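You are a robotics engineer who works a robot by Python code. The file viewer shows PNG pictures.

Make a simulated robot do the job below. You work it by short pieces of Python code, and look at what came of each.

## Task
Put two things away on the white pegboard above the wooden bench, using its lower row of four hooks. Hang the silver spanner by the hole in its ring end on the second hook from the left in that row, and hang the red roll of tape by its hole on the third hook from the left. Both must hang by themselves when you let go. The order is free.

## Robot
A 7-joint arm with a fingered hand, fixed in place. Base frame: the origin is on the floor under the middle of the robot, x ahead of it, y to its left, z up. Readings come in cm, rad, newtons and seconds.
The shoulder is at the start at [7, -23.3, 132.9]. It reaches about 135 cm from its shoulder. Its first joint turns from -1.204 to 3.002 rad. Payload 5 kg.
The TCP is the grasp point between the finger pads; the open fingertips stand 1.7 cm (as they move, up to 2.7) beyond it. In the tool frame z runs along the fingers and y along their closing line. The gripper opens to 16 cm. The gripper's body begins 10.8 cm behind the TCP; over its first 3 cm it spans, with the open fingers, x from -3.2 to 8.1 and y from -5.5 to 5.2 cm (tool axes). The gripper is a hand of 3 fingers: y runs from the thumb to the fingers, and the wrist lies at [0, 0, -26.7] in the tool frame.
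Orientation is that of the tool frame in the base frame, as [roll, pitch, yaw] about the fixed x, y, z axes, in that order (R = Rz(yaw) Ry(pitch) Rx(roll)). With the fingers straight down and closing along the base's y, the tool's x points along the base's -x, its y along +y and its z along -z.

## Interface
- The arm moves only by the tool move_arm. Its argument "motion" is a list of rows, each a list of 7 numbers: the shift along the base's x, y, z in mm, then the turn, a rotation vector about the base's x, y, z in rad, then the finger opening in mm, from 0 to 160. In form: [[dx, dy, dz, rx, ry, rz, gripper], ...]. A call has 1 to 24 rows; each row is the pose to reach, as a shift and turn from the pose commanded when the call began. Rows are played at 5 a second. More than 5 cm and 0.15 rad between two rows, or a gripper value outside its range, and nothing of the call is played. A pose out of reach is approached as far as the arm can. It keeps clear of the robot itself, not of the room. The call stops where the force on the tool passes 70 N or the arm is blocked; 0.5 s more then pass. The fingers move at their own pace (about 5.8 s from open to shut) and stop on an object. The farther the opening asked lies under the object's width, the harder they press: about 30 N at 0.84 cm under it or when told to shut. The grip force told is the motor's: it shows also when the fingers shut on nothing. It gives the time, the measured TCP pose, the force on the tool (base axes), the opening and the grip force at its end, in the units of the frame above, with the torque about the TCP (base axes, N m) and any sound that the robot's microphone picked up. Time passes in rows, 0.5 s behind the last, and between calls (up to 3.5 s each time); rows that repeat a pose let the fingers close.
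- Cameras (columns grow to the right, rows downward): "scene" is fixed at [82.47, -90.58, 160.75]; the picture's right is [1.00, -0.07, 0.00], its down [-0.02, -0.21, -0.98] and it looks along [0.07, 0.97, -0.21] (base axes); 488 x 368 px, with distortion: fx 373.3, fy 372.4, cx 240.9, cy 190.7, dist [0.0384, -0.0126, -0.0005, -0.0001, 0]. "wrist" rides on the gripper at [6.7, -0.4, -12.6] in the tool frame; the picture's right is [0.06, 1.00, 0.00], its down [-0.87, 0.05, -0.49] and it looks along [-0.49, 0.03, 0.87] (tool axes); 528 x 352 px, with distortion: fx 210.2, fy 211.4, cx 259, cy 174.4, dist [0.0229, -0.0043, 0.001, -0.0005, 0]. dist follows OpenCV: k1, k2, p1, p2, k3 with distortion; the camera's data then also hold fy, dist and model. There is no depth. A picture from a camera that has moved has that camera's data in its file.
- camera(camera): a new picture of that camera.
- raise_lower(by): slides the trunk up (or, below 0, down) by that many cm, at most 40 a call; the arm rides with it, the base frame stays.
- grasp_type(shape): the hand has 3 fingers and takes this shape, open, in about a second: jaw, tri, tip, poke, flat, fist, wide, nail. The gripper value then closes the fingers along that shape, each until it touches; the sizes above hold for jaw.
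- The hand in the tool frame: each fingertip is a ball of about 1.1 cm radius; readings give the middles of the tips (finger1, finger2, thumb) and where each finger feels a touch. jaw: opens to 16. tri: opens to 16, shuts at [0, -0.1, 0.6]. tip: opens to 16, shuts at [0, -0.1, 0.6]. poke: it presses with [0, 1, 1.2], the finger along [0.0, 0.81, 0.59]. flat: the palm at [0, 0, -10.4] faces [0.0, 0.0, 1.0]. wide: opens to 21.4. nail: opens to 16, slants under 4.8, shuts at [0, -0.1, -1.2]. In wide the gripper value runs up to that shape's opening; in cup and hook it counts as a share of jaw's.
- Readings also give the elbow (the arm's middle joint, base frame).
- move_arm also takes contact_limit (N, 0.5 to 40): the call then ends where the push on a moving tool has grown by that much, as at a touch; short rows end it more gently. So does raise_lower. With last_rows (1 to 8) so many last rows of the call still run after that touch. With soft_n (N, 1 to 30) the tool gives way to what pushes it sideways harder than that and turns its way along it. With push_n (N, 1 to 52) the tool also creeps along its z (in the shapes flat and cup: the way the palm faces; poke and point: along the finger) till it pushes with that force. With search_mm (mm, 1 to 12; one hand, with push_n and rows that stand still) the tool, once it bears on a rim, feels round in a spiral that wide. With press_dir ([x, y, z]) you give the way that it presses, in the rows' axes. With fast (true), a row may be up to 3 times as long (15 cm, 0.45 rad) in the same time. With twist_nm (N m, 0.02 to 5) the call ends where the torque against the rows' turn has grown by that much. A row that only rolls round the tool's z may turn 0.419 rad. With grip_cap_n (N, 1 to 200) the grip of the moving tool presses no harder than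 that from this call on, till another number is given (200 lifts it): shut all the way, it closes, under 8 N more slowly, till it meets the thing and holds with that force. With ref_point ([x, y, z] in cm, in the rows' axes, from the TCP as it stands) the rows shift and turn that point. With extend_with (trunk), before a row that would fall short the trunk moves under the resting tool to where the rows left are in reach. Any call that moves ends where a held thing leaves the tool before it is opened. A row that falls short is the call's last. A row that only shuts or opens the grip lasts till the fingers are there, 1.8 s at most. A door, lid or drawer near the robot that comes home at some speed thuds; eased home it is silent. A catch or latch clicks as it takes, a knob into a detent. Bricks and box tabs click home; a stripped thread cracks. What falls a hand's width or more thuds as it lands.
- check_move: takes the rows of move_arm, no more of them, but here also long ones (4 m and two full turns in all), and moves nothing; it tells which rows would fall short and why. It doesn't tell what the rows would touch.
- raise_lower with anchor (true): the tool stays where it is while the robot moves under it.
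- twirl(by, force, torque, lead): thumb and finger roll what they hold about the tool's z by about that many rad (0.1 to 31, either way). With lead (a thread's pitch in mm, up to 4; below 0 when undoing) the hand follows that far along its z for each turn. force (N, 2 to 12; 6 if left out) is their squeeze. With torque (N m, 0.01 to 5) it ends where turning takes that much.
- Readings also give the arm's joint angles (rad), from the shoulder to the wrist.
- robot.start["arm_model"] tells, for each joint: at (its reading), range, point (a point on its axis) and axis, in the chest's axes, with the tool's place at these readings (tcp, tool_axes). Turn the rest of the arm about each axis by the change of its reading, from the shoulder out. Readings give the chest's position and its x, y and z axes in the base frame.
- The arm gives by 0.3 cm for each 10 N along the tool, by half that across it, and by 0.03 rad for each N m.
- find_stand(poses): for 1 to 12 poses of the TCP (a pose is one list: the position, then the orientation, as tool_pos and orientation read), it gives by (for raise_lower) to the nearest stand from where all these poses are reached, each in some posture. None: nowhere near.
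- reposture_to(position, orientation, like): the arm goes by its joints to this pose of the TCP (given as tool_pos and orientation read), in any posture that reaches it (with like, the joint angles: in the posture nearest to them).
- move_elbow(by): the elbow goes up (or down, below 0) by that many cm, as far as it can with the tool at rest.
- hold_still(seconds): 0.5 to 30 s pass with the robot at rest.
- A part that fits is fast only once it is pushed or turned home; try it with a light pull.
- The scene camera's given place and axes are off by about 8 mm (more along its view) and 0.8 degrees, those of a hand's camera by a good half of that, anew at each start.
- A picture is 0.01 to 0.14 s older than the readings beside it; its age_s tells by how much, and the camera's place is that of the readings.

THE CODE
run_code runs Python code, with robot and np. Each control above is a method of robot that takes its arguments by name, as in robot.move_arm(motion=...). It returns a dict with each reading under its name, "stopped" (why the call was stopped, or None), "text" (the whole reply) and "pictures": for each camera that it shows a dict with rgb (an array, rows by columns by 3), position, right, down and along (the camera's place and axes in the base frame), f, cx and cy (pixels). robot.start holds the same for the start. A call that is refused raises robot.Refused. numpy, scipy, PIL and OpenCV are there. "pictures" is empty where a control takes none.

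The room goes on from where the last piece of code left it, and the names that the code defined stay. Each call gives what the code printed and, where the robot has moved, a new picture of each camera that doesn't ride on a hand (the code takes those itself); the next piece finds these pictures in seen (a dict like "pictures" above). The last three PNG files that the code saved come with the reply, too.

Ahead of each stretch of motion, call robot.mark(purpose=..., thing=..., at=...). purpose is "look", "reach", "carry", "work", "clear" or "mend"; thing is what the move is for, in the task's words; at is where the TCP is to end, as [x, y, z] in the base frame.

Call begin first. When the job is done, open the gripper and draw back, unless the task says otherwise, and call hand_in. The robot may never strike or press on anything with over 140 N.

Request:
begin()

```text
The code runs in /workdir/runs/start0.
clock: 0.0
tool_pos: [48.12, 1.84, 159.93]
orientation: [3.14, -0.001, -3.139]
wrist_force: [-0.9, -0.3, 0.0]
wrist_torque: [0.0, 0.0, 0.01]
finger_gap: 16.0
finger_force: 0.0
shape: jaw
fingertips: [[1.55, 9.03, 0.68], [-1.49, 8.94, 0.72], [0.04, -9.24, 0.51]]
joint angles: [2.943, 0.223, -2.028, 1.716, -1.461, 1.292, 1.222]
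elbow: [19.48, -32.54, 187.16]
trunk travel left (down, up): [-71.9, 22.1]
chest position: [0.29, -0.31, 132.94]
chest axes: [[1.0, 0.0, -0.0024], [0.0, 1.0, 0.0021], [0.0024, -0.0021, 1.0]]
at 0 s; pictures: scene
```

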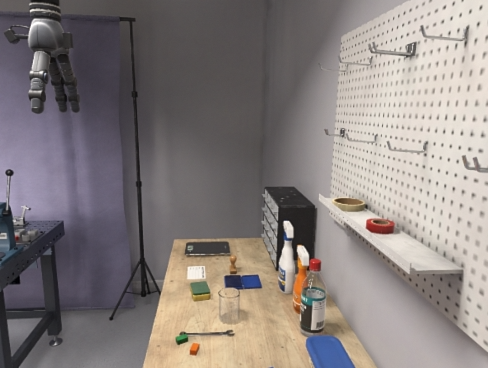

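```python
from PIL import Image
import cv2, json
print({k:(v if k!='pictures' else list(v)) for k,v in robot.start.items()})
s=robot.camera(camera='scene'); w=robot.camera(camera='wrist')
S0=s['pictures']['scene']; W0=w['pictures']['wrist']
print({k:v for k,v in S0.items() if k!='rgb'});print({k:v for k,v in W0.items() if k!='rgb'})
def avg(cam,n=8):
    ps=[robot.camera(camera=cam)['pictures'][cam] for _ in range(n)]
    p=dict(ps[-1]); p['rgb']=np.mean([q['rgb'].astype(float) for q in ps],0).round().astype(np.uint8); return p
def show(p,name,box=None,k=3):
    im=Image.fromarray(p['rgb'] if isinstance(p,dict) else p)
    if box: im=im.crop(box)
    im=im.resize((int(im.width*k),int(im.height*k)),Image.BICUBIC); im.save(name)
S0=avg('scene'); W0=avg('wrist')
show(S0,'s.png',k=3); show(W0,'w.png',k=2); show(S0,'s2.png',(300,100,488,290),6)
```

```text
{'stopped': None, 'text': 'clock: 0.0\ntool_pos: [48.12, 1.84, 159.93]\norientation: [3.14, -0.001, -3.139]\nwrist_force: [-0.9, -0.3, 0.0]\nwrist_torque: [0.0, 0.0, 0.01]\nfinger_gap: 16.0\nfinger_force: 0.0\nshape: jaw\nfingertips: [[1.55, 9.03, 0.68], [-1.49, 8.94, 0.72], [0.04, -9.24, 0.51]]\njoint angles: [2.943, 0.223, -2.028, 1.716, -1.461, 1.292, 1.222]\nelbow: [19.48, -32.54, 187.16]\ntrunk travel left (down, up): [-71.9, 22.1]\nchest position: [0.29, -0.31, 132.94]\nchest axes: [[1.0, 0.0, -0.0024], [0.0, 1.0, 0.0021], [0.0024, -0.0021, 1.0]]', 'clock': 0.0, 'tool_pos': [48.12, 1.84, 159.93], 'orientation': [3.14, -0.001, -3.139], 'wrist_force': [-0.9, -0.3, 0.0], 'wrist_torque': [0.0, 0.0, 0.01], 'finger_gap': 16.0, 'finger_force': 0.0, 'shape': 'jaw', 'fingertips': [[1.55, 9.03, 0.68], [-1.49, 8.94, 0.72], [0.04, -9.24, 0.51]], 'joint angles': [2.943, 0.223, -2.028, 1.716, -1.461, 1.292, 1.222], 'elbow': [19.48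, -32.54, 187.16], 'trunk travel left (down, up)': [-71.9, 22.1], 'chest position': [0.29, -0.31, 132.94], 'chest axes': [[1.0, 0.0, -0.0024], [0.0, 1.0, 0.0021], [0.0024, -0.0021, 1.0]], 'pictures': ['scene', 'wrist'], 'arm_model': {'at': [2.94332, 0.2234, -2.02842, 1.71496, -1.46049, 1.29137, 1.22138], 'range': [[-1.15192, 2.96706], [-0.40143, 2.56563], [-2.56563, 2.56563], [0.03491, 2.51327], [-1.46608, 1.46608], [-2.00713, 2.00713], [-3.00197, 3.00197]], 'point': [[6.68, -14.25, 0.1], [6.68, -23.04, 0.12], [9.88, -26.74, 16.24], [19.12, -32.07, 54.27], [38.75, 5.65, 56.56], [47.26, 2.54, 54.0], [47.28, 2.53, 48.5]], 'axis': [[0.0, -1.0, 0.0021], [0.9809, -0.0004, -0.1946], [0.1897, -0.2195, 0.957], [-0.8609, 0.4315, 0.2697], [0.2556, -0.0916, 0.9624], [0.3426, 0.9395, -0.0016], [0.0036, -0.003, -1.0]], 'slides': [False, False, False, False, False, False, False], 'tcp': [47.36, 2.46, 27.33], 'tool_axes': [[-1.0, 0.0003, -0.0036], [0.0003, 1.0, -0.003], [0.0036, -0.003, -1.0]]}}
{'position': array([ 82.47, -90.58, 160.75]), 'right': array([ 0.9973, -0.0736,  0.    ]), 'down': array([-0.0157, -0.2122, -0.9771]), 'along': array([ 0.072 ,  0.9745, -0.2127]), 'f': 373.3, 'cx': 240.9, 'cy': 190.7, 'fy': 372.4, 'dist': array([ 0.0384, -0.0126, -0.0005, -0.0001,  0.    ]), 'model': 'radial', 'age_s': 0.097}
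{'position': array([ 41.49,   1.35, 172.63]), 'right': array([-0.0619,  0.9981,  0.0018]), 'down': array([0.8703, 0.0531, 0.4896]), 'along': array([ 0.4886,  0.0319, -0.8719]), 'f': 210.2, 'cx': 259.0, 'cy': 174.4, 'fy': 211.4, 'dist': array([ 0.0229, -0.0043,  0.001 , -0.0005,  0.    ]), 'model': 'radial', 'age_s': 0.09}
at 0 s; pictures: s.png, w.png, s2.png
```

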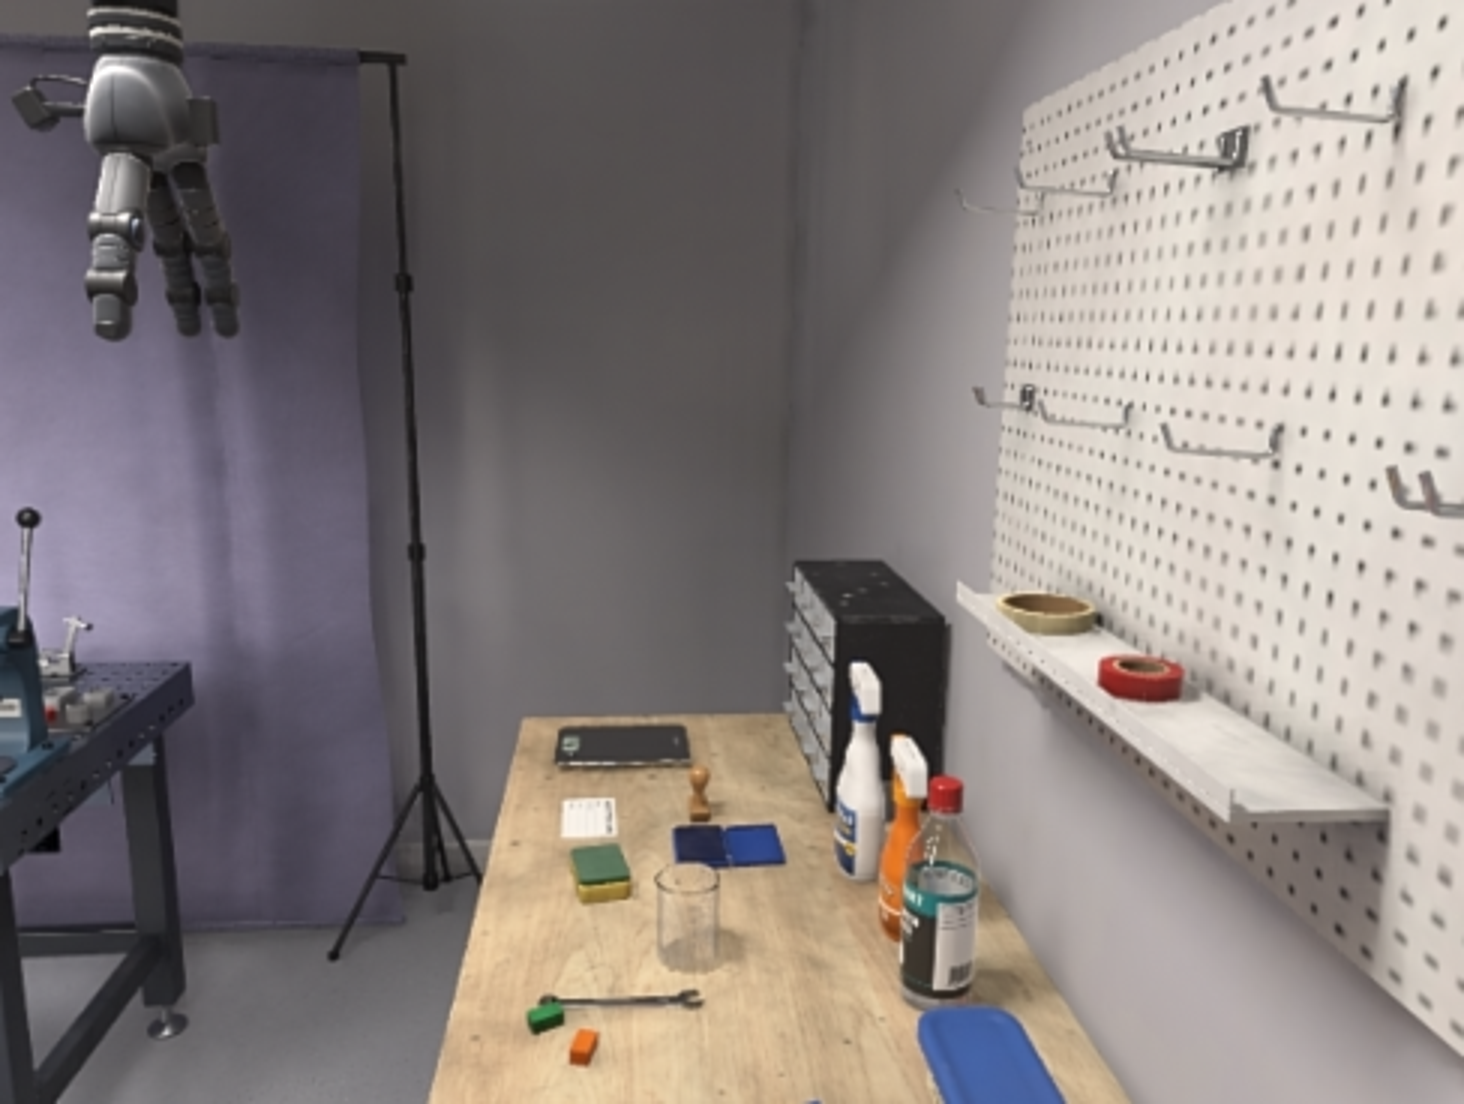

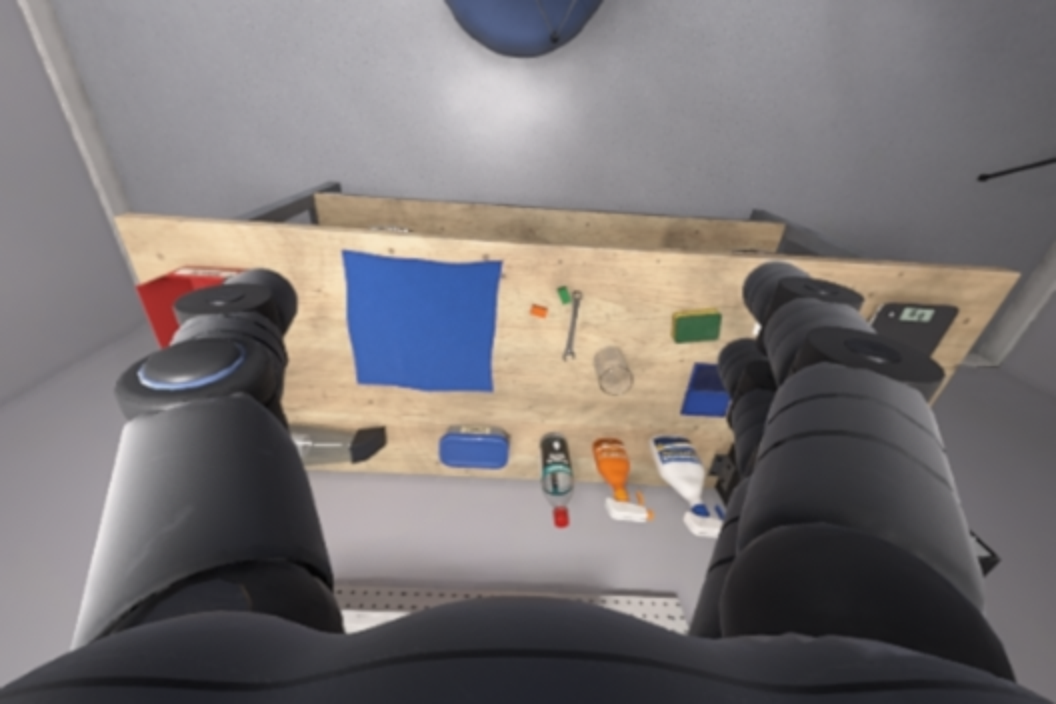

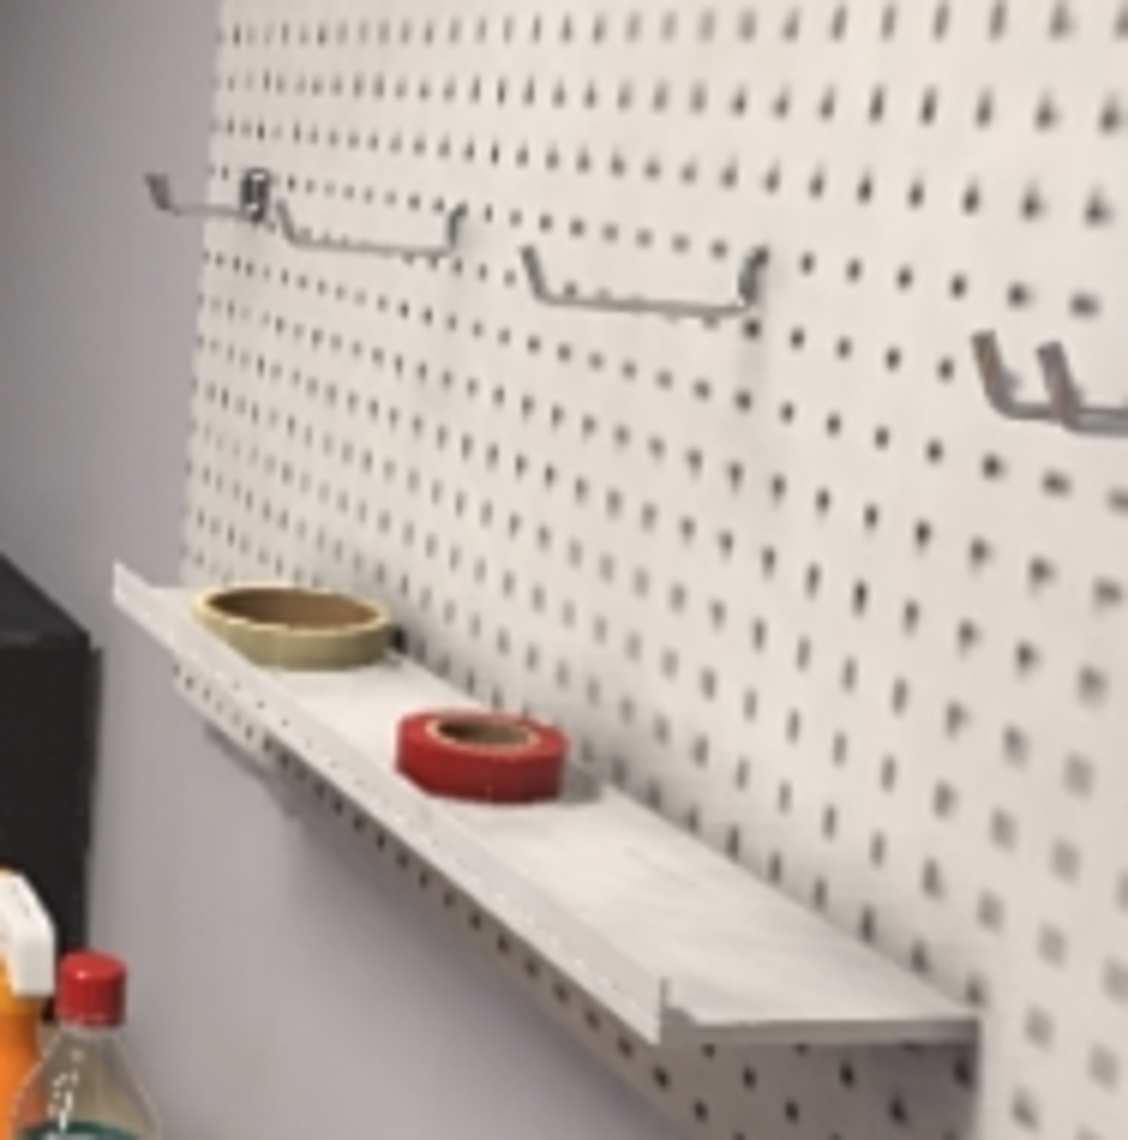

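```python
from scipy.spatial.transform import Rotation as Rot, Slerp
from scipy.optimize import least_squares
np.set_printoptions(precision=3,suppress=True)
def Kof(p): return np.array([[p['f'],0,p['cx']],[0,p.get('fy',p['f']),p['cy']],[0,0,1]])
def Rc(p): return np.array([p['right'],p['down'],p['along']])
def ray(p,u,v):
    x=cv2.undistortPoints(np.array([[[u,v]]],float),Kof(p),np.array(p['dist']))[0,0]
    d=Rc(p).T@np.array([x[0],x[1],1]); return np.array(p['position']),d/np.linalg.norm(d)
def proj(p,X):
    X=np.atleast_2d(np.array(X,float)); c=(X-p['position'])@Rc(p).T
    return cv2.projectPoints(c,np.zeros(3),np.zeros(3),Kof(p),np.array(p['dist']))[0][:,0].squeeze()
def tri(*obs):
    A=np.zeros((3,3));b=np.zeros(3);rs=[ray(*o) for o in obs]
    for o,d in rs:
        M=np.eye(3)-np.outer(d,d);A+=M;b+=M@o
    X=np.linalg.solve(A,b); return X,[round(np.linalg.norm(np.cross(X-o,d)),2) for o,d in rs]
def onpl(p,u,v,ax,val):
    o,d=ray(p,u,v); return o+d*(val-o[ax])/d[ax]
from PIL import ImageDraw
def grid(p,name,box,k,step=10,pts=None):
    im=Image.fromarray(p['rgb']).crop(box); im=im.resize((im.width*k,im.height*k),Image.BICUBIC); d=ImageDraw.Draw(im)
    for u in range(-(-box[0]//step)*step,box[2],step):
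        x=(u-box[0]+.5)*k; d.line([x,0,x,8],fill='cyan'); d.text((x+2,8),str(u),fill='cyan')
        for v in range(-(-box[1]//step)*step,box[3],step):
            y=(v-box[1]+.5)*k; d.ellipse([x-1,y-1,x+1,y+1],fill='cyan')
    for v in range(-(-box[1]//step)*step,box[3],step):
        y=(v-box[1]+.5)*k; d.line([0,y,8,y],fill='cyan'); d.text((10,y-4),str(v),fill='cyan')
    if pts is not None:
        for u,v in np.atleast_2d(pts):
            x=(u-box[0]+.5)*k;y=(v-box[1]+.5)*k; d.ellipse([x-2,y-2,x+2,y+2],fill='magenta')
    im.save(name)
grid(S0,'a.png',(165,280,255,365),12); grid(W0,'b.png',(255,135,325,205),14); grid(W0,'c.png',(150,200,380,330),5)
```

```text
at 0 s; pictures: a.png, b.png, c.png
```

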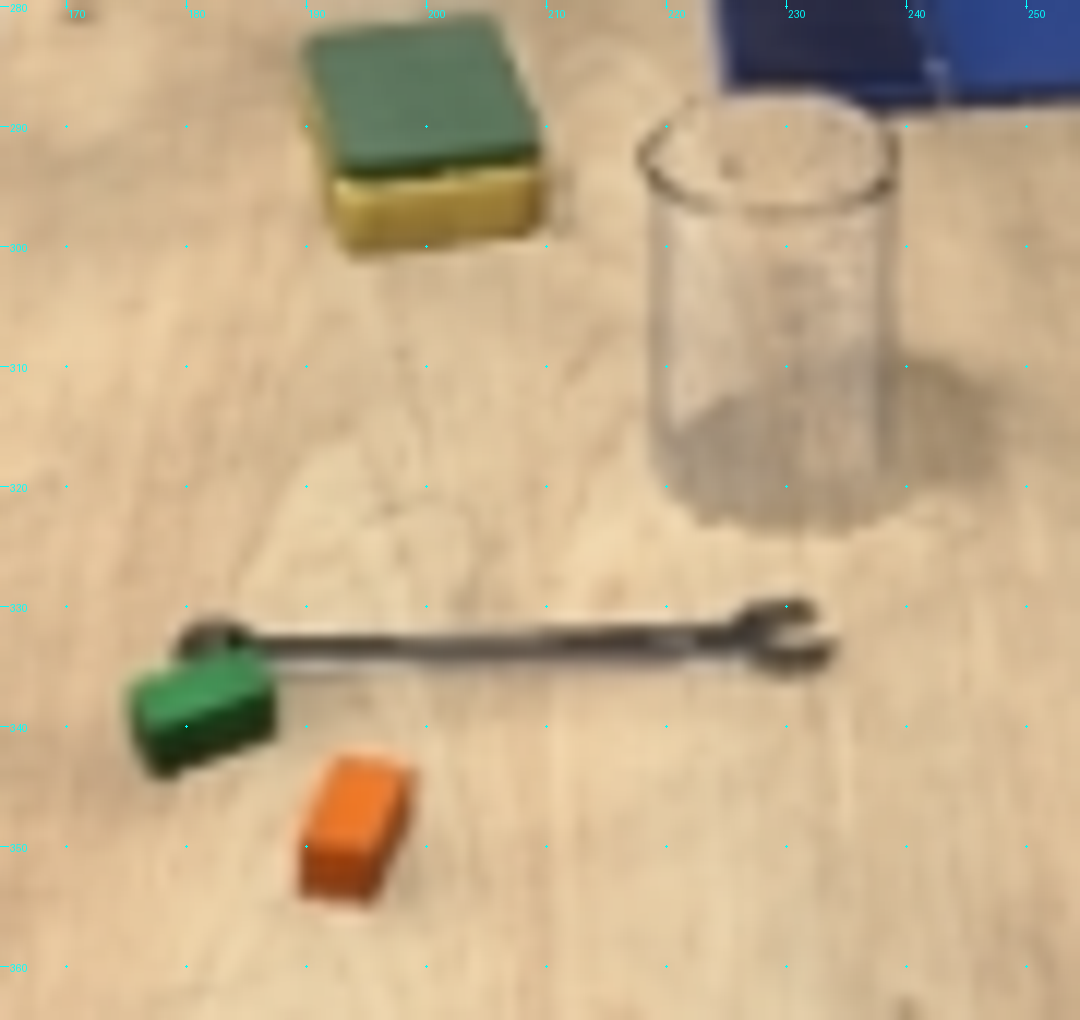

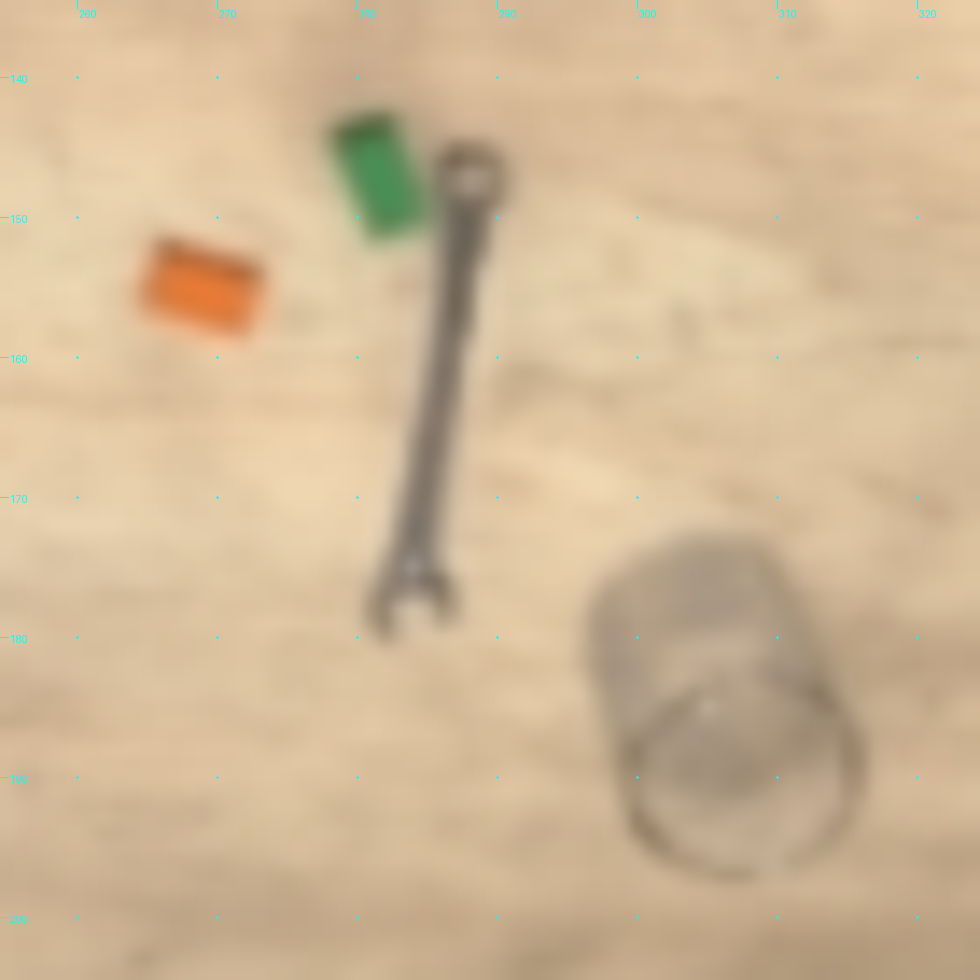

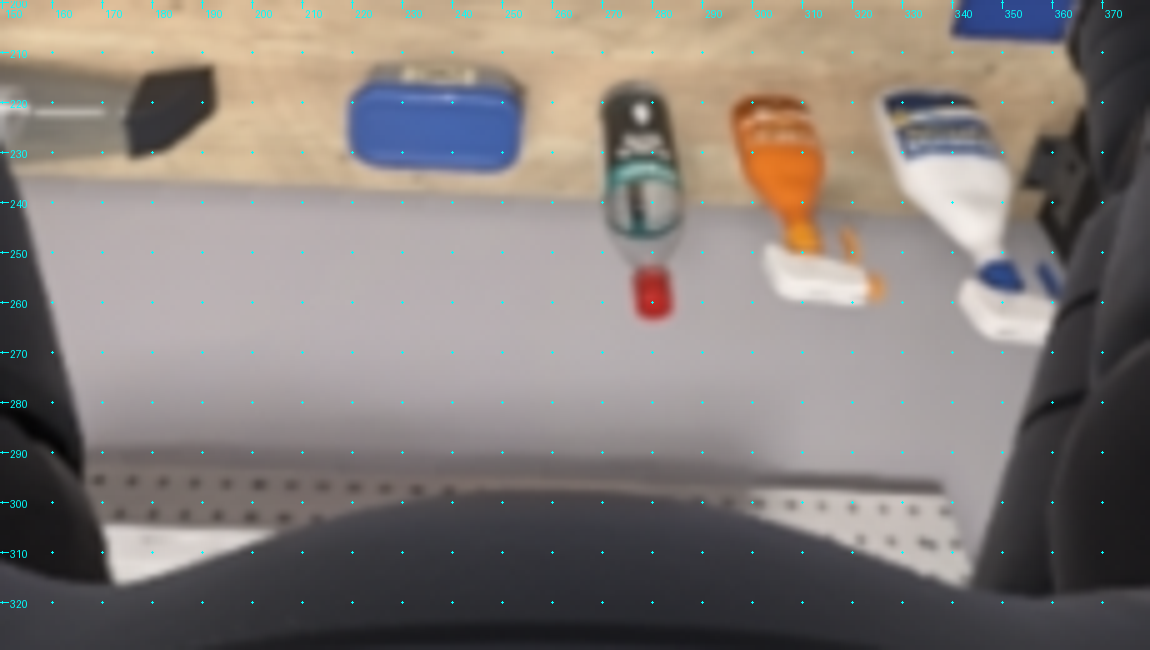

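```python
pairs={'ring':((182.7,333.6),(288,147.2)),'jaw':((230,332.5),(284,178)),'green':((181.3,336.3),(281.7,147.7)),'orange':((194.2,345.7),(269,155.6)),
'glasstop':((228.5,292),(307.5,190)),'cap':((314.8,260.5),(280.2,260)),'padcorner':((261.3,287.5),(340.5,206.5)),'benchcorner':((174,239),(510,135.5)),'boardcorner':((329,215),(338,298))}
for k,(a,b) in pairs.items(): print(k,tri((S0,*a),(W0,*b)))
for uv in [(160,235.5),(260,239),(330,242)]: print(onpl(W0,*uv,2,82))
for uv in [(60,107),(260,121.5),(500,135)]: print(onpl(W0,*uv,2,82))
grid(S0,'a.png',(315,115,435,165),10); grid(S0,'b.png',(310,185,475,290),7)
```

```text
ring (array([72.531, 15.09 , 92.652]), [np.float64(0.45), np.float64(0.45)])
jaw (array([87.206, 15.286, 92.201]), [np.float64(0.45), np.float64(0.45)])
green (array([72.436, 12.391, 93.573]), [np.float64(0.55), np.float64(0.55)])
orange (array([76.419,  7.664, 93.359]), [np.float64(0.41), np.float64(0.41)])
glasstop (array([ 87.011,  23.857, 101.48 ]), [np.float64(0.29), np.float64(0.29)])
cap (array([112.679,  14.49 , 115.36 ]), [np.float64(0.29), np.float64(0.29)])
padcorner (array([100.721,  43.748,  92.706]), [np.float64(0.45), np.float64(0.45)])
benchcorner (array([61.817, 97.109, 94.89 ]), [np.float64(0.68), np.float64(0.68)])
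boardcorner (array([124.153,  38.355, 122.74 ]), [np.float64(0.27), np.float64(0.27)])
[136.387 -50.534  82.   ]
[135.974   7.979  82.   ]
[135.78   50.025  82.   ]
[ 65.558 -79.124  82.   ]
[66.161  3.483 82.   ]
[ 65.951 109.329  82.   ]
at 0 s; pictures: a.png, b.png
```

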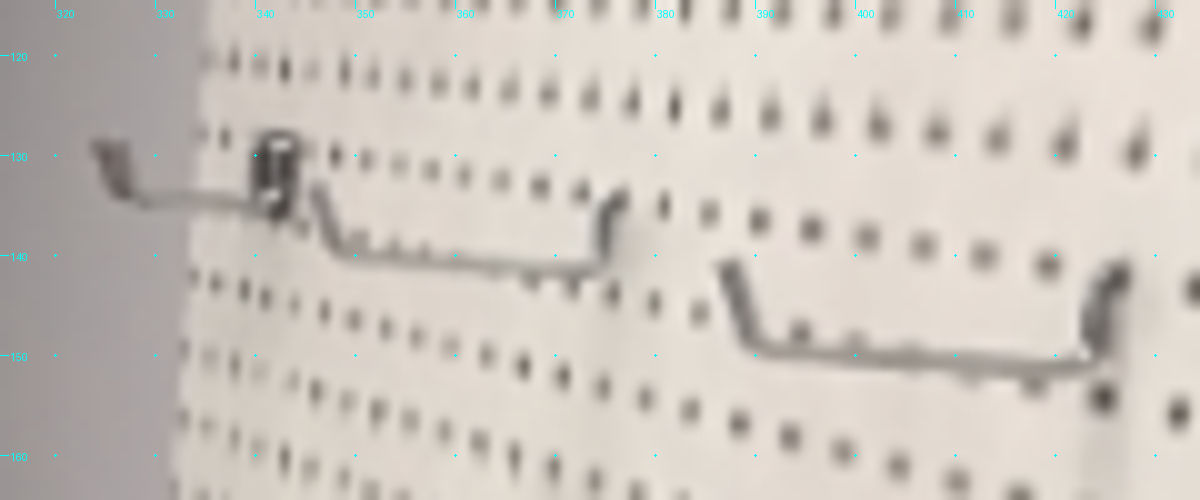

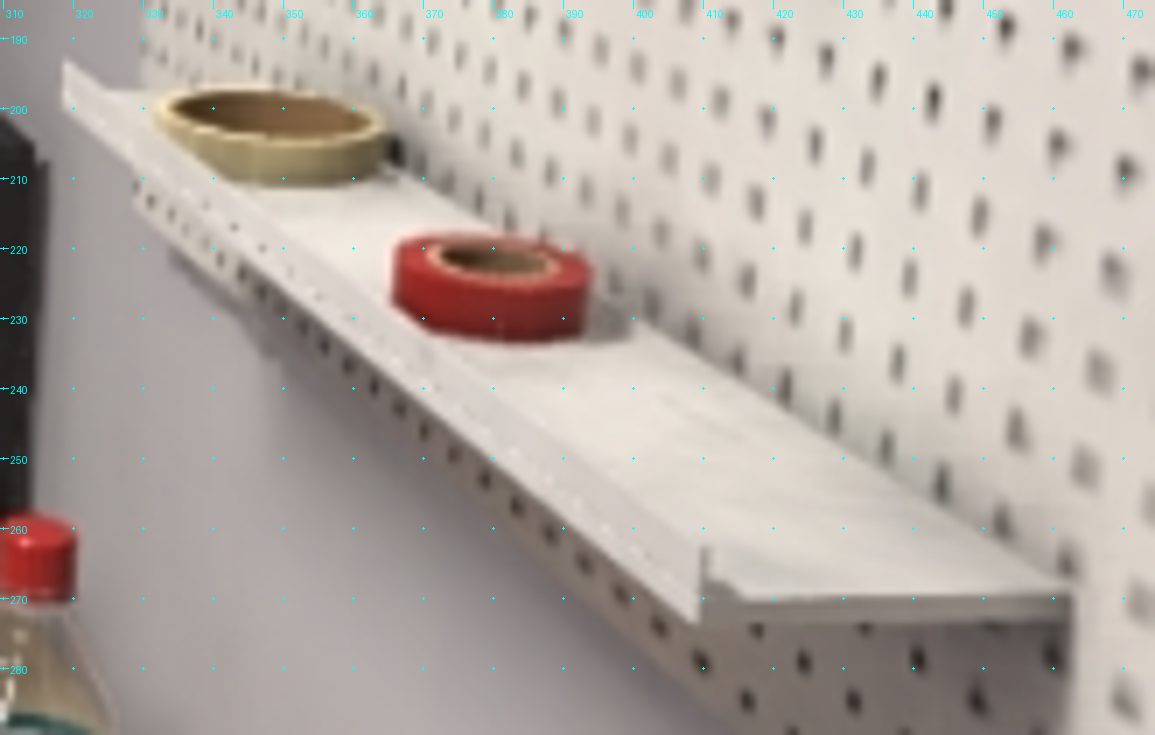

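```python
for uv in [(160,235.5),(260,239),(330,242)]: print(onpl(W0,*uv,2,92))
for X in (123,124):
    print('X',X)
    row=[(368.5,133.2),(372.6,133.9),(376.3,134.4),(380.8,135),(385.3,135.8),(390.4,136.5),(395.6,137.3),(401.1,138.2),(406.8,139),(412.9,139.9),(419.3,141),(426.1,142),(433.6,143.3)]
    P=np.array([onpl(S0,*uv,0,X) for uv in row]); print(P[[0,2,11,12]],np.diff(P[:,1]))
    col=[(429.5,117),(428,129.6),(426.1,142),(424.7,154.2)]
    print(np.array([onpl(S0,*uv,0,X) for uv in col]))
    y2=P[2,1];y3=P[11,1]
    print('h2',[onpl(S0,*uv,1,y2) for uv in [(346,133),(348.5,140),(374.5,141.5)]])
    print('h3',[onpl(S0,*uv,1,y3) for uv in [(387.2,140.8),(390,149.3),(424,151)]])
    c=onpl(S0,462.5,269.5,0,X); print('shelf corner',c,[onpl(S0,*uv,1,c[1]) for uv in [(410,262.5),(409,273.5)]])
    print('tape',[onpl(S0,*uv,2,c[2]+1.9) for uv in [(380,221.7),(366,221),(394.3,223)]], onpl(S0,383,233.5,2,c[2]))
    print('tape2',[onpl(S0,*uv,2,c[2]+1.9) for uv in [(348.5,201),(332,200),(365,202.5)]], onpl(S0,352,211,2,c[2]))
```

```text
[125.916 -44.809  92.   ]
[125.548   7.247  92.   ]
[125.376  44.655  92.   ]
X 123
[[123.      5.664 154.607]
 [123.      0.908 154.598]
 [123.    -21.222 154.559]
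 [123.    -23.691 154.526]] [-2.561 -2.194 -2.538 -2.414 -2.578 -2.483 -2.479 -2.415 -2.433 -2.403
 -2.388 -2.469]
[[123.    -21.426 159.238]
 [123.    -21.397 156.905]
 [123.    -21.222 154.559]
 [123.    -21.201 152.223]]
h2 [array([115.308,   0.908, 155.006]), array([116.052,   0.908, 153.276]), array([122.687,   0.908, 152.843])]
h3 [array([115.406, -21.222, 154.864]), array([116.095, -21.222, 153.245]), array([122.782, -21.222, 152.844])]
shelf corner [123.    -35.56  134.879] [array([114.055, -35.56 , 136.338]), array([114.068, -35.56 , 134.418])]
tape [array([118.418, -14.706, 136.779]), array([115.607, -13.991, 136.779]), array([121.046, -15.837, 136.779])] [118.173 -17.035 134.879]
tape2 [array([118.29 ,   4.178, 136.779]), array([114.265,   5.604, 136.779]), array([122.003,   2.258, 136.779])] [118.186   1.01  134.879]
X 124
[[124.      8.039 154.456]
 [124.      3.166 154.447]
 [124.    -19.511 154.407]
 [124.    -22.041 154.372]] [-2.624 -2.249 -2.6   -2.473 -2.642 -2.545 -2.54  -2.474 -2.493 -2.462
 -2.447 -2.53 ]
[[124.    -19.72  159.201]
 [124.    -19.69  156.81 ]
 [124.    -19.511 154.407]
 [124.    -19.49  152.013]]
h2 [array([116.119,   3.166, 154.864]), array([116.881,   3.166, 153.092]), array([123.679,   3.166, 152.648])]
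h3 [array([116.218, -19.511, 154.719]), array([116.925, -19.511, 153.059]), array([123.776, -19.511, 152.649])]
shelf corner [124.    -34.202 134.241] [array([114.834, -34.202, 135.736]), array([114.848, -34.202, 133.768])]
tape [array([119.375, -12.685, 136.141]), array([116.489, -11.951, 136.141]), array([122.073, -13.846, 136.141])] [119.054 -15.221 134.241]
tape2 [array([119.244,   6.702, 136.141]), array([115.112,   8.165, 136.141]), array([123.056,   4.73 , 136.141])] [119.067   3.27  134.241]
at 0 s; pictures: none, as the robot has not moved
```

```python
def Rt(tilt,roll=0,yaw=0):
    # tilt (deg) from straight down toward +x; roll about tool z; yaw about base z
    R0=Rot.from_matrix(np.diag([-1.,1,-1]))
    return Rot.from_euler('z',yaw,degrees=True)*Rot.from_euler('y',-tilt,degrees=True)*R0*Rot.from_euler('z',roll,degrees=True)
def pose(p,R): return list(map(float,p))+list(map(float,R.as_euler('xyz')))
last=robot.start
def cur(r=None):
    r=r or last; return np.array(r['tool_pos']),Rot.from_euler('xyz',r['orientation'])
cmd=list(cur())
def row(p,R,g,base=None):
    b=base or cmd
    return [float(x) for x in list((np.array(p)-b[0])*10)+list((R*b[1].inv()).as_rotvec())+[g]]
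import warnings; warnings.filterwarnings('ignore')
for t in (20,25,30):
    print(t,robot.find_stand(poses=[pose([119.4,-12.7,136.5],Rt(t))])['text'])
    print(robot.check_move(motion=[row([100,-11,150],Rt(50),90),row([117,-12.7,142],Rt(t),90),row([119.4,-12.7,136.5],Rt(t),90),row([116,-12.7,142],Rt(t),60),row([110,-19,153],Rt(88),60),row([119,-19,152],Rt(105),60)])['text'])
print(robot.find_stand(poses=[pose([119.4,-12.7,136.5],Rt(22)),pose([119,-19,152],Rt(105)),pose([80,15,93],Rt(0)),pose([111,3,150],Rt(40,180)),pose([119,3,146],Rt(85,180))])['text'])
grid(S0,'a.png',(0,0,100,120),8)
tp,tR=cur(); print(proj(S0,tp+tR.apply(last['fingertips'])),proj(S0,tp+tR.apply([[6.7,-.4,-12.6],[0,0,-16.7],[0,0,-10.8]])))
```

```text
20 by: None
would fall short: row 2, 3, 4 (row 2: joint 3 at its end (1 is at the shoulder); short by 3.5 cm and 0.087 rad; another posture of the arm reaches the last pose; with extend_with the robot looks for a place from which the rows are in reach)
fingertips at the last pose, as now bent (base frame): [[119.9, -9.9, 150.9], [119.1, -9.9, 153.8], [119.3, -28.1, 152.2]]
25 by: 20.0
would fall short: row 2, 3, 4 (row 2: joint 3 at its end (1 is at the shoulder); short by 1.7 cm and 0.035 rad; another posture of the arm reaches the last pose; with extend_with the robot looks for a place from which the rows are in reach)
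fingertips at the last pose, as now bent (base frame): [[119.9, -9.9, 150.9], [119.1, -9.9, 153.8], [119.3, -28.1, 152.2]]
30 by: 20.0
every row is in reach
fingertips at the last pose, as now bent (base frame): [[119.9, -9.9, 150.9], [119.1, -9.9, 153.8], [119.3, -28.1, 152.2]]
by: None
[[ 72.09  114.758]
 [ 84.32  114.994]
 [ 47.636 115.251]] [[26.141 54.116]
 [56.351 35.501]
 [59.388 63.508]]
at 0 s; pictures: scene, a.png
```

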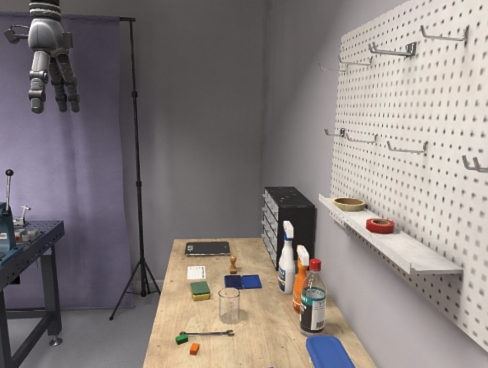

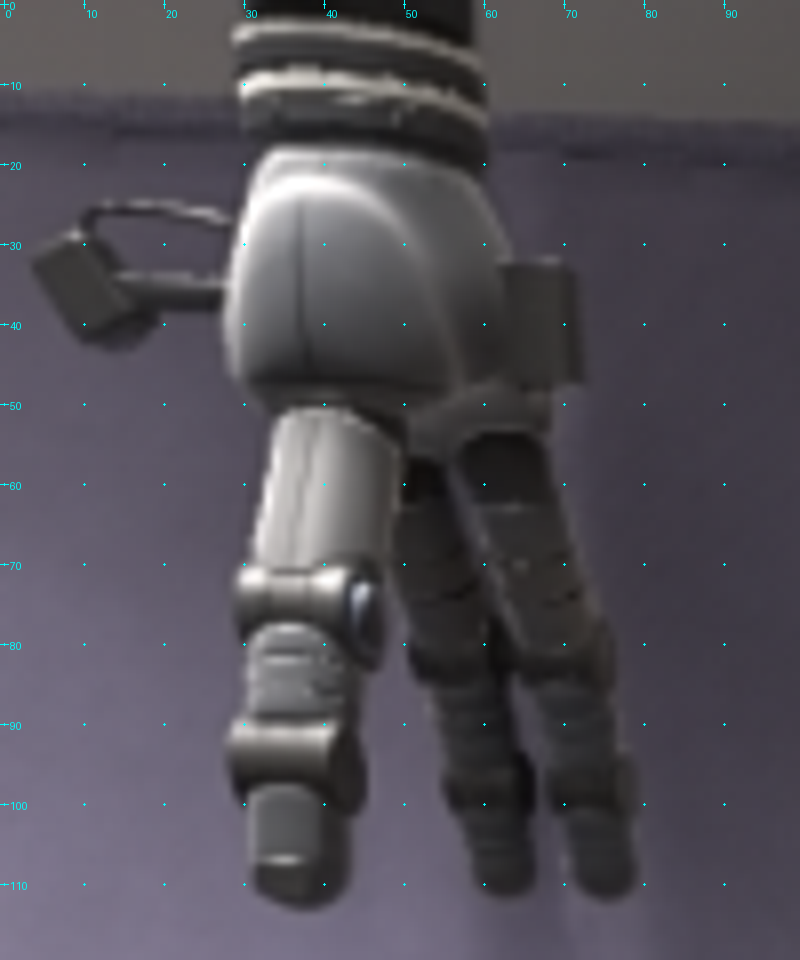

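```python
AM=robot.start['arm_model']
def fk(q,chest=None):
    chest=np.array(last['chest position'] if chest is None else chest); A=np.array(last['chest axes']).T
    R=np.eye(3);t=np.zeros(3);pts=[]
    for i in range(7):
        a=np.array(AM['axis'][i]);a=a/np.linalg.norm(a);p=np.array(AM['point'][i])
        pts.append(chest+A@(R@p+t))
        Ri=Rot.from_rotvec(a*(q[i]-AM['at'][i])).as_matrix(); t=R@(p-Ri@p)+t; R=R@Ri
    return chest+A@(R@np.array(AM['tcp'])+t),Rot.from_matrix(A@R@np.array(AM['tool_axes']).T),np.array(pts)
print(fk(last['joint angles']))
# detect holes in the scene picture
from scipy import ndimage as ndi
def blobs(p,s=1.2,thr=3):
    g=p['rgb'].astype(float).mean(2); d=ndi.gaussian_filter(g,s*2.2)-ndi.gaussian_filter(g,s*.7)
    m=(d==ndi.maximum_filter(d,3))&(d>thr); out=[]
    for v,u in zip(*np.nonzero(m)):
        if 1<u<g.shape[1]-2 and 1<v<g.shape[0]-2:
            du=.5*(d[v,u-1]-d[v,u+1])/(d[v,u-1]-2*d[v,u]+d[v,u+1]); dv=.5*(d[v-1,u]-d[v+1,u])/(d[v-1,u]-2*d[v,u]+d[v+1,u]); out.append((u+du,v+dv))
    return np.array(out)
def undist(p,uv): return cv2.undistortPoints(np.array(uv,float).reshape(-1,1,2),Kof(p),np.array(p['dist']))[:,0]
def growgrid(p,seed,irange,jrange,B=None,tol=1.0):
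    # seed: {(i,j):(u,v)} i counts toward +y, j up ; (0,0) = top hole of hook 3
    B=blobs(p) if B is None else B; Bn=undist(p,B); M=dict(seed)
    for rad in (3,5,8,12,20,40,40):
        ij=np.array(list(M),float); H,_=cv2.findHomography(ij,undist(p,list(M.values())))
        c=np.array(list(seed)).mean(0); M=dict(seed) if rad<20 else {}
        for i in irange:
            for j in jrange:
                if np.hypot(i-c[0],j-c[1])>rad: continue
                x=H@[i,j,1]; x=x[:2]/x[2]; d=np.linalg.norm(Bn-x,axis=1)*p['f']; k=d.argmin()
                if d[k]<tol: M[(i,j)]=tuple(B[k])
    return M
GS=growgrid(S0,{(1,0):(419.3,141),(4,0):(401.1,138.2),(-1,0):(433.6,143.3),(0,1):(428,129.6),(0,2):(429.5,117),(0,-1):(424.7,154.2),(4,1):(402.4,127),(-1,-1):(432.3,155.7)},range(-8,16),range(-6,10),tol=.9)
print(len(GS)); grid(S0,'a.png',(320,0,488,280),4,pts=list(GS.values()),step=50)
```

```text
(array([ 47.669,   2.102, 160.101]), Rotation.from_matrix(array([[-1.   ,  0.001, -0.   ],
                            [ 0.001,  1.   , -0.002],
                            [ 0.   , -0.002, -1.   ]])), array([[  6.97 , -14.56 , 132.994],
       [  6.97 , -23.35 , 132.996],
       [ 10.214, -27.078, 149.101],
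       [ 19.557, -32.471, 187.097],
       [ 39.165,   5.262, 189.36 ],
       [ 47.668,   2.156, 186.771],
       [ 47.668,   2.151, 181.271]]))
328
at 0 s; pictures: a.png
```

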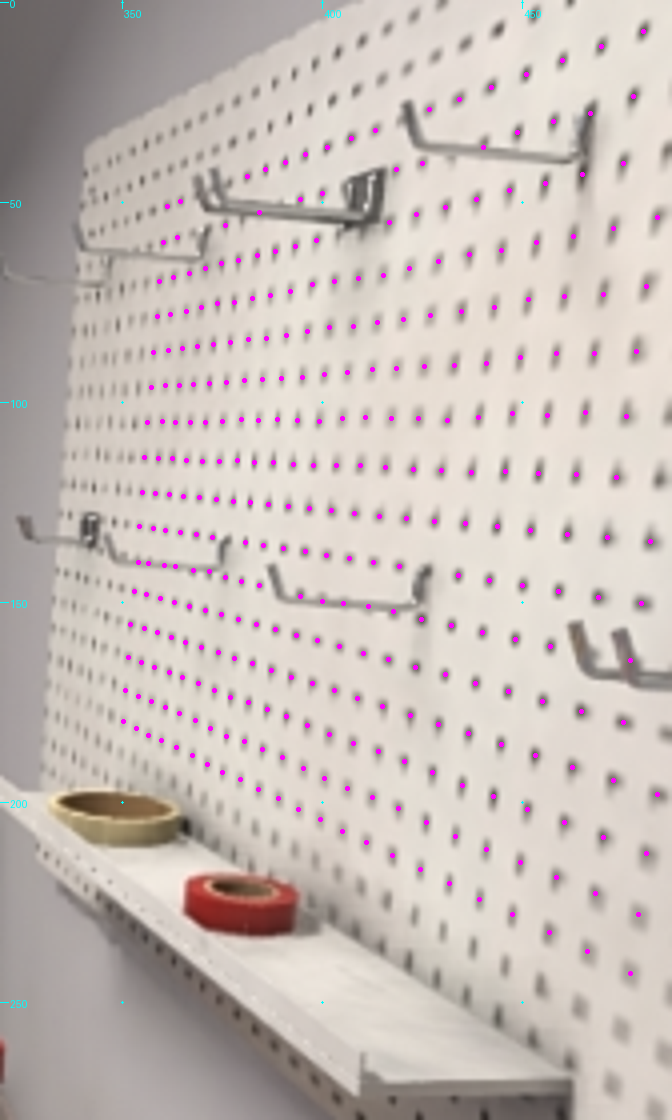

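```python
def corr(p,c):
    q=dict(p); R=Rc(p); U,_,Vt=np.linalg.svd(R); R=U@Vt
    q['position']=np.array(p['position'])+R.T@c[:3]
    R2=Rot.from_rotvec(c[3:6]).as_matrix().T@R; q['right'],q['down'],q['along']=R2; return q
isS=lambda p:p['rgb'].shape[1]==488
CAL=dict(s=np.zeros(6),w=np.zeros(6))
def C(p): return corr(p,CAL['s'] if isS(p) else CAL['w'])
known=[(S0,X,uv,1.0) for X,uv in zip(tp+tR.apply(last['fingertips']),[(62.3,107.6),(75,107.8),(37,107.8)])]
tracks={k:[(S0,a,.7),(W0,b,.7)] for k,(a,b) in pairs.items() if k not in('benchcorner',)}
grids=[(S0,GS,1.0)]
def bpt(b,ij):
    ij=np.atleast_2d(np.array(ij,float)); return b[:3]+np.outer(ij[:,0]*b[4],[-np.sin(b[3]),np.cos(b[3]),0])+np.outer(ij[:,1]*b[5],[0,0,1])
def BA(verbose=True):
    global BD,PT
    names=list(tracks); X0=[tri(*[(C(p),*uv) for p,uv,s in tracks[k]])[0] for k in names]
    x0=np.r_[CAL['s'],CAL['w'],124,-19.5,154.4,0,2.54,2.54,np.ravel(X0)]
    def res(x,parts=False):
        cache={}
        def cc(p):
            if id(p) not in cache: cache[id(p)]=corr(p,x[:6] if isS(p) else x[6:12])
            return cache[id(p)]
        r={'prior':np.r_[x[:3]/[.8,.8,1.5],x[3:6]/.014,x[6:9]/[.4,.4,.6],x[9:12]/.008,x[15]/.03,(x[16]-2.54)/.1,(x[17]-2.54)/.1]}
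        for n,(p,X,uv,s) in enumerate(known): r['k%d'%n]=(proj(cc(p),X)-uv)/s
        for n,(p,G,s) in enumerate(grids): r['g%d'%n]=((proj(cc(p),bpt(x[12:18],list(G)))-np.array(list(G.values())))/s).ravel()
        for n,k in enumerate(names): r[k]=np.concatenate([(proj(cc(p),x[18+3*n:21+3*n])-uv)/s for p,uv,s in tracks[k]])
        return r if parts else np.concatenate(list(r.values()))
    so=least_squares(res,x0,loss='soft_l1',f_scale=2,x_scale='jac'); x=so.x
    sd=np.sqrt(np.diag(np.linalg.inv(so.jac.T@so.jac)))
    CAL['s']=x[:6];CAL['w']=x[6:12];BD=x[12:18];PT={k:x[18+3*n:21+3*n] for n,k in enumerate(names)}
    print('scene',x[:6],'wrist',x[6:12],'+-',sd[6:12]);print('board',BD,'+-',sd[12:18])
    if verbose:
        for k,v in res(x,True).items(): print(k,PT.get(k,''),v.round(1) if len(v)<16 else round(float(np.sqrt((v**2).mean())),2))
BA()
```

```text
scene [ 0.059  0.567  0.686 -0.004  0.019 -0.01 ] wrist [ 0.02   0.206 -0.242 -0.008  0.    -0.003] +- [0.393 0.377 0.465 0.005 0.008 0.007]
board [127.628 -16.047 153.615   0.003   2.534   2.546] +- [1.329 2.431 0.243 0.007 0.071 0.071]
prior  [ 0.1  0.7  0.5 -0.3  1.3 -0.7  0.1  0.5 -0.4 -1.   0.  -0.3  0.1 -0.1
  0.1]
k0  [0.2 0.2]
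k1  [0.1 0.4]
k2  [-0.1 -0.6]
g0  0.22
ring [74.81  15.803 90.717] [-0.2  0.1  0.1  0.4]
jaw [89.71  15.931 90.384] [ 0.2 -0.2 -0.1 -0.4]
green [74.648 12.989 91.706] [ 0.1 -0.  -0.  -0.1]
orange [78.658  8.08  91.696] [-0.1  0.1  0.1  0.2]
glasstop [89.627 24.899 99.579] [ 0. -0. -0. -0.]
cap [115.433  15.049 114.356] [-0.3  0.5  0.1  0.7]
padcorner [104.081  45.766  90.228] [ 0.4 -0.4 -0.1 -0.7]
boardcorner [127.641  39.954 121.596] [-0.1  0.1  0.   0.1]
at 0 s; pictures: none, as the robot has not moved
```

```python
def scene_geo():
    S=C(S0); y2=bpt(BD,(9,0))[0,1]; y3=BD[1]
    print('h2',[onpl(S,*uv,1,y2) for uv in [(346,133),(348.5,140),(374.5,141.5)]])
    print('h3',[onpl(S,*uv,1,y3) for uv in [(387.2,140.8),(390,149.3),(424,151)]])
    c=onpl(S,462.5,269.5,0,BD[0]); print('shelf corner',c,onpl(S,400,230.3,0,BD[0]),[onpl(S,*uv,1,c[1]) for uv in [(410,262.5),(409,273.5)]])
    b=onpl(S,383,233.5,2,c[2]);print('tape front bottom',b,'top',onpl(S,383.5,225.7,1,b[1]))
    print('tape',[onpl(S,*uv,2,c[2]+1.9) for uv in [(380,221.7),(366,221),(394.3,223),(372.5,221.3),(387.5,222.3)]])
    print('tape2',[onpl(S,*uv,2,c[2]+1.9) for uv in [(348.5,201),(332,200),(365,202.5)]], onpl(S,352,211,2,c[2]))
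scene_geo()
lo,hi=np.array(AM['range']).T
def ik(p,R,q0,dz=0,w=.05):
    ch=np.array(last['chest position'])+[0,0,dz]
    def f(q):
        a,b,_=fk(q,ch); return np.r_[a-p,(b*R.inv()).as_rotvec()*30,(q-q0)*w]
    so=least_squares(f,np.clip(q0,lo+1e-3,hi-1e-3),bounds=(lo,hi)); return so.x,round(float(np.linalg.norm(so.fun[:6])),2),fk(so.x,ch)[2][3]
q0=np.array(last['joint angles'])
for dz in (0,10,20):
  for t in (25,30,35,40,45):
    print(dz,t,ik(np.array([122.8,-9,134.5]),Rt(t),q0,dz))
for t in (30,33,36,40,45): print(t,robot.find_stand(poses=[pose([122.8,-9,134.5],Rt(t))])['text'],robot.find_stand(poses=[pose([122.8,-9,134.5],Rt(t,180))])['text'])
```

```text
h2 [array([119.192,   6.761, 153.923]), array([120.018,   6.761, 152.091]), array([127.143,   6.761, 151.718])]
h3 [array([119.289, -16.047, 153.831]), array([120.066, -16.047, 152.097]), array([127.337, -16.047, 151.752])]
shelf corner [127.628 -31.554 132.451] [127.628  -9.825 132.42 ] [array([117.86 , -31.554, 133.964]), array([117.909, -31.554, 131.893])]
tape front bottom [122.494 -11.984 132.451] top [122.428 -11.984 134.313]
tape [array([122.969,  -9.08 , 134.351]), array([119.887,  -8.407, 134.351]), array([125.856, -10.202, 134.351]), array([121.331,  -8.701, 134.351]), array([124.521,  -9.609, 134.351])]
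tape2 [array([122.995,  10.846, 134.351]), array([118.608,  12.176, 134.351]), array([127.058,   8.975, 134.351])] [122.679   7.008 132.451]
0 25 (array([ 1.964, -0.115, -2.566,  0.305, -0.956,  0.867,  0.781]), 3.39, array([ 59.491, -14.844, 151.378]))
0 30 (array([ 1.956, -0.123, -2.566,  0.29 , -0.935,  0.829,  0.794]), 1.5, array([ 59.581, -14.416, 150.91 ]))
0 35 (array([ 2.016, -0.08 , -2.566,  0.46 , -0.821,  0.724,  0.925]), 0.0, array([ 58.702, -16.805, 154.201]))
0 40 (array([ 2.086, -0.002, -2.499,  0.687, -0.745,  0.516,  1.011]), 0.0, array([ 57.32 , -20.975, 158.055]))
0 45 (array([ 2.114,  0.055, -2.441,  0.823, -0.712,  0.341,  1.039]), 0.0, array([ 56.587, -24.029, 159.573]))
10 25 (array([ 1.868, -0.123, -2.566,  0.288, -0.929,  0.827,  0.797]), 1.71, array([ 60.959, -14.448, 156.21 ]))
10 30 (array([ 1.904, -0.097, -2.566,  0.394, -0.847,  0.747,  0.888]), 0.0, array([ 60.638, -15.841, 158.23 ]))
10 35 (array([ 1.994, -0.011, -2.514,  0.667, -0.737,  0.533,  1.015]), 0.0, array([ 59.408, -20.531, 163.268]))
10 40 (array([ 2.023,  0.048, -2.451,  0.807, -0.706,  0.354,  1.04 ]), 0.0, array([ 58.804, -23.638, 164.947]))
10 45 (array([ 2.043,  0.091, -2.427,  0.919, -0.662,  0.205,  1.073]), 0.0, array([ 58.285, -25.978, 165.985]))
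20 25 (array([ 1.766, -0.128, -2.566,  0.267, -0.882,  0.779,  0.823]), 0.62, array([ 61.976, -14.152, 160.641]))
20 30 (array([ 1.88 , -0.043, -2.565,  0.586, -0.711,  0.596,  1.024]), 0.0, array([ 61.296, -18.896, 167.053]))
20 35 (array([ 1.915,  0.023, -2.475,  0.738, -0.696,  0.397,  1.033]), 0.0, array([ 60.876, -22.288, 169.173]))
20 40 (array([ 1.938,  0.07 , -2.443,  0.86 , -0.654,  0.239,  1.064]), 0.0, array([ 60.455, -24.841, 170.485]))
20 45 (array([ 1.954,  0.104, -2.434,  0.957, -0.606,  0.099,  1.094]), 0.0, array([ 60.097, -26.734, 171.293]))
30 by: None by: None
33 by: 20.0 by: 20.0
36 by: 10.0 by: 10.0
40 by: 10.0 by: 10.0
45 by: 10.0 by: 10.0
at 0 s; pictures: scene
```

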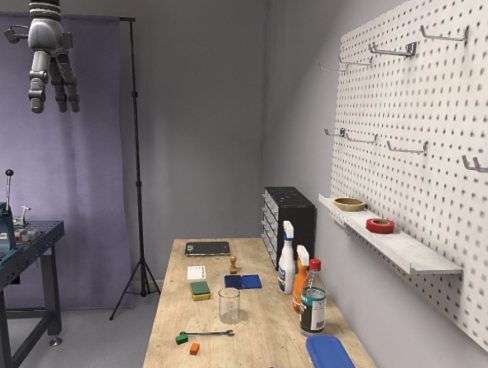

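```python
from scipy.interpolate import PchipInterpolator
gcmd=160.
def plan(wps,step=4.0,astep=.12,nmin=2):
    # wps: [(pos,R,grip)] ; smooth path from the commanded pose
    P=np.array([cmd[0]]+[w[0] for w in wps],float); Rs=Rot.concatenate([cmd[1]]+[w[1] for w in wps]); G=[gcmd]+[w[2] for w in wps]
    d=[max(np.linalg.norm(P[i+1]-P[i])/step,(Rs[i+1]*Rs[i].inv()).magnitude()/astep,1e-2) for i in range(len(wps))]
    s=np.r_[0,np.cumsum(d)]; n=max(nmin,int(np.ceil(s[-1]+1.6)))
    v=np.minimum(1,np.minimum(np.arange(n)+1,n-np.arange(n))/2.5); t=np.minimum(np.cumsum(v)/v.sum()*s[-1],s[-1])
    pp=PchipInterpolator(s,P)(t); rr=Slerp(s,Rs)(t); gg=np.interp(t,s,G)
    return [(pp[i],rr[i],gg[i]) for i in range(n)]
def rep(r): print({k:r.get(k) for k in ('stopped','clock','tool_pos','orientation','wrist_force','wrist_torque','finger_gap','finger_force','fingertips','joint angles')}); print([l for l in r['text'].split('\n') if l.split(':')[0] not in ('clock','tool_pos','orientation','wrist_force','wrist_torque','finger_gap','finger_force','fingertips','joint angles','chest axes')])
def play(path,**kw):
    global last,cmd,gcmd
    for i in range(0,len(path),24):
        ch=path[i:i+24]; r=robot.move_arm(motion=[row(*w) for w in ch],**kw); last=r
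        if r['stopped']: cmd=list(cur()); gcmd=ch[-1][2]; break
        cmd=[np.array(ch[-1][0]),ch[-1][1]]; gcmd=ch[-1][2]
    rep(r); return r
def chk(path): 
    idx=np.unique(np.linspace(0,len(path)-1,min(24,len(path))).round().astype(int))
    t=robot.check_move(motion=[row(*path[i]) for i in idx])['text']; print(len(path),t.split('\n')[0]); return t.startswith('every')
# roll that levels the thumb and the lower finger
for ro in (10,-10): print(ro,Rt(40,ro).apply([[1.5,4.1,.6],[-1.5,4.1,.6],[0,-4.1,.5]]))
path=plan([([100,-6,149],Rt(45,10),125)])
if chk(path):
    robot.mark(purpose='reach',thing='red roll of tape',at=[122.8,-9,134.5]); play(path)
    S1=avg('scene');W1=avg('wrist');L1=last; show(W1,'w.png',k=3)
```

```text
10 [[-0.201  4.298 -0.952]
 [ 2.063  3.777  0.948]
 [-0.224 -4.038 -0.841]]
-10 [[-1.291  3.777 -1.867]
 [ 0.972  4.298  0.032]
 [ 0.867 -4.038  0.075]]
15 every row is in reach
{'stopped': None, 'clock': 3.5, 'tool_pos': [100.01, -5.96, 149.06], 'orientation': [2.965, 0.764, 2.893], 'wrist_force': [0.2, -0.2, 0.0], 'wrist_torque': [-0.02, 0.01, -0.01], 'finger_gap': 12.18, 'finger_force': 0.0, 'fingertips': [[1.52, 7.2, 0.62], [-1.58, 7.18, 0.57], [-0.05, -7.26, 0.53]], 'joint angles': [2.484, 0.26, -2.21, 1.442, -0.983, 0.195, 1.377]}
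['shape: jaw', 'elbow: [42.38, -34.56, 175.2]', "joints allow a turn about the tool's z of: [1.745, -4.538]", 'trunk travel left (down, up): [-71.9, 22.1]', 'chest position: [0.64, -0.39, 132.87]']
at 4 s; pictures: scene, w.png
```

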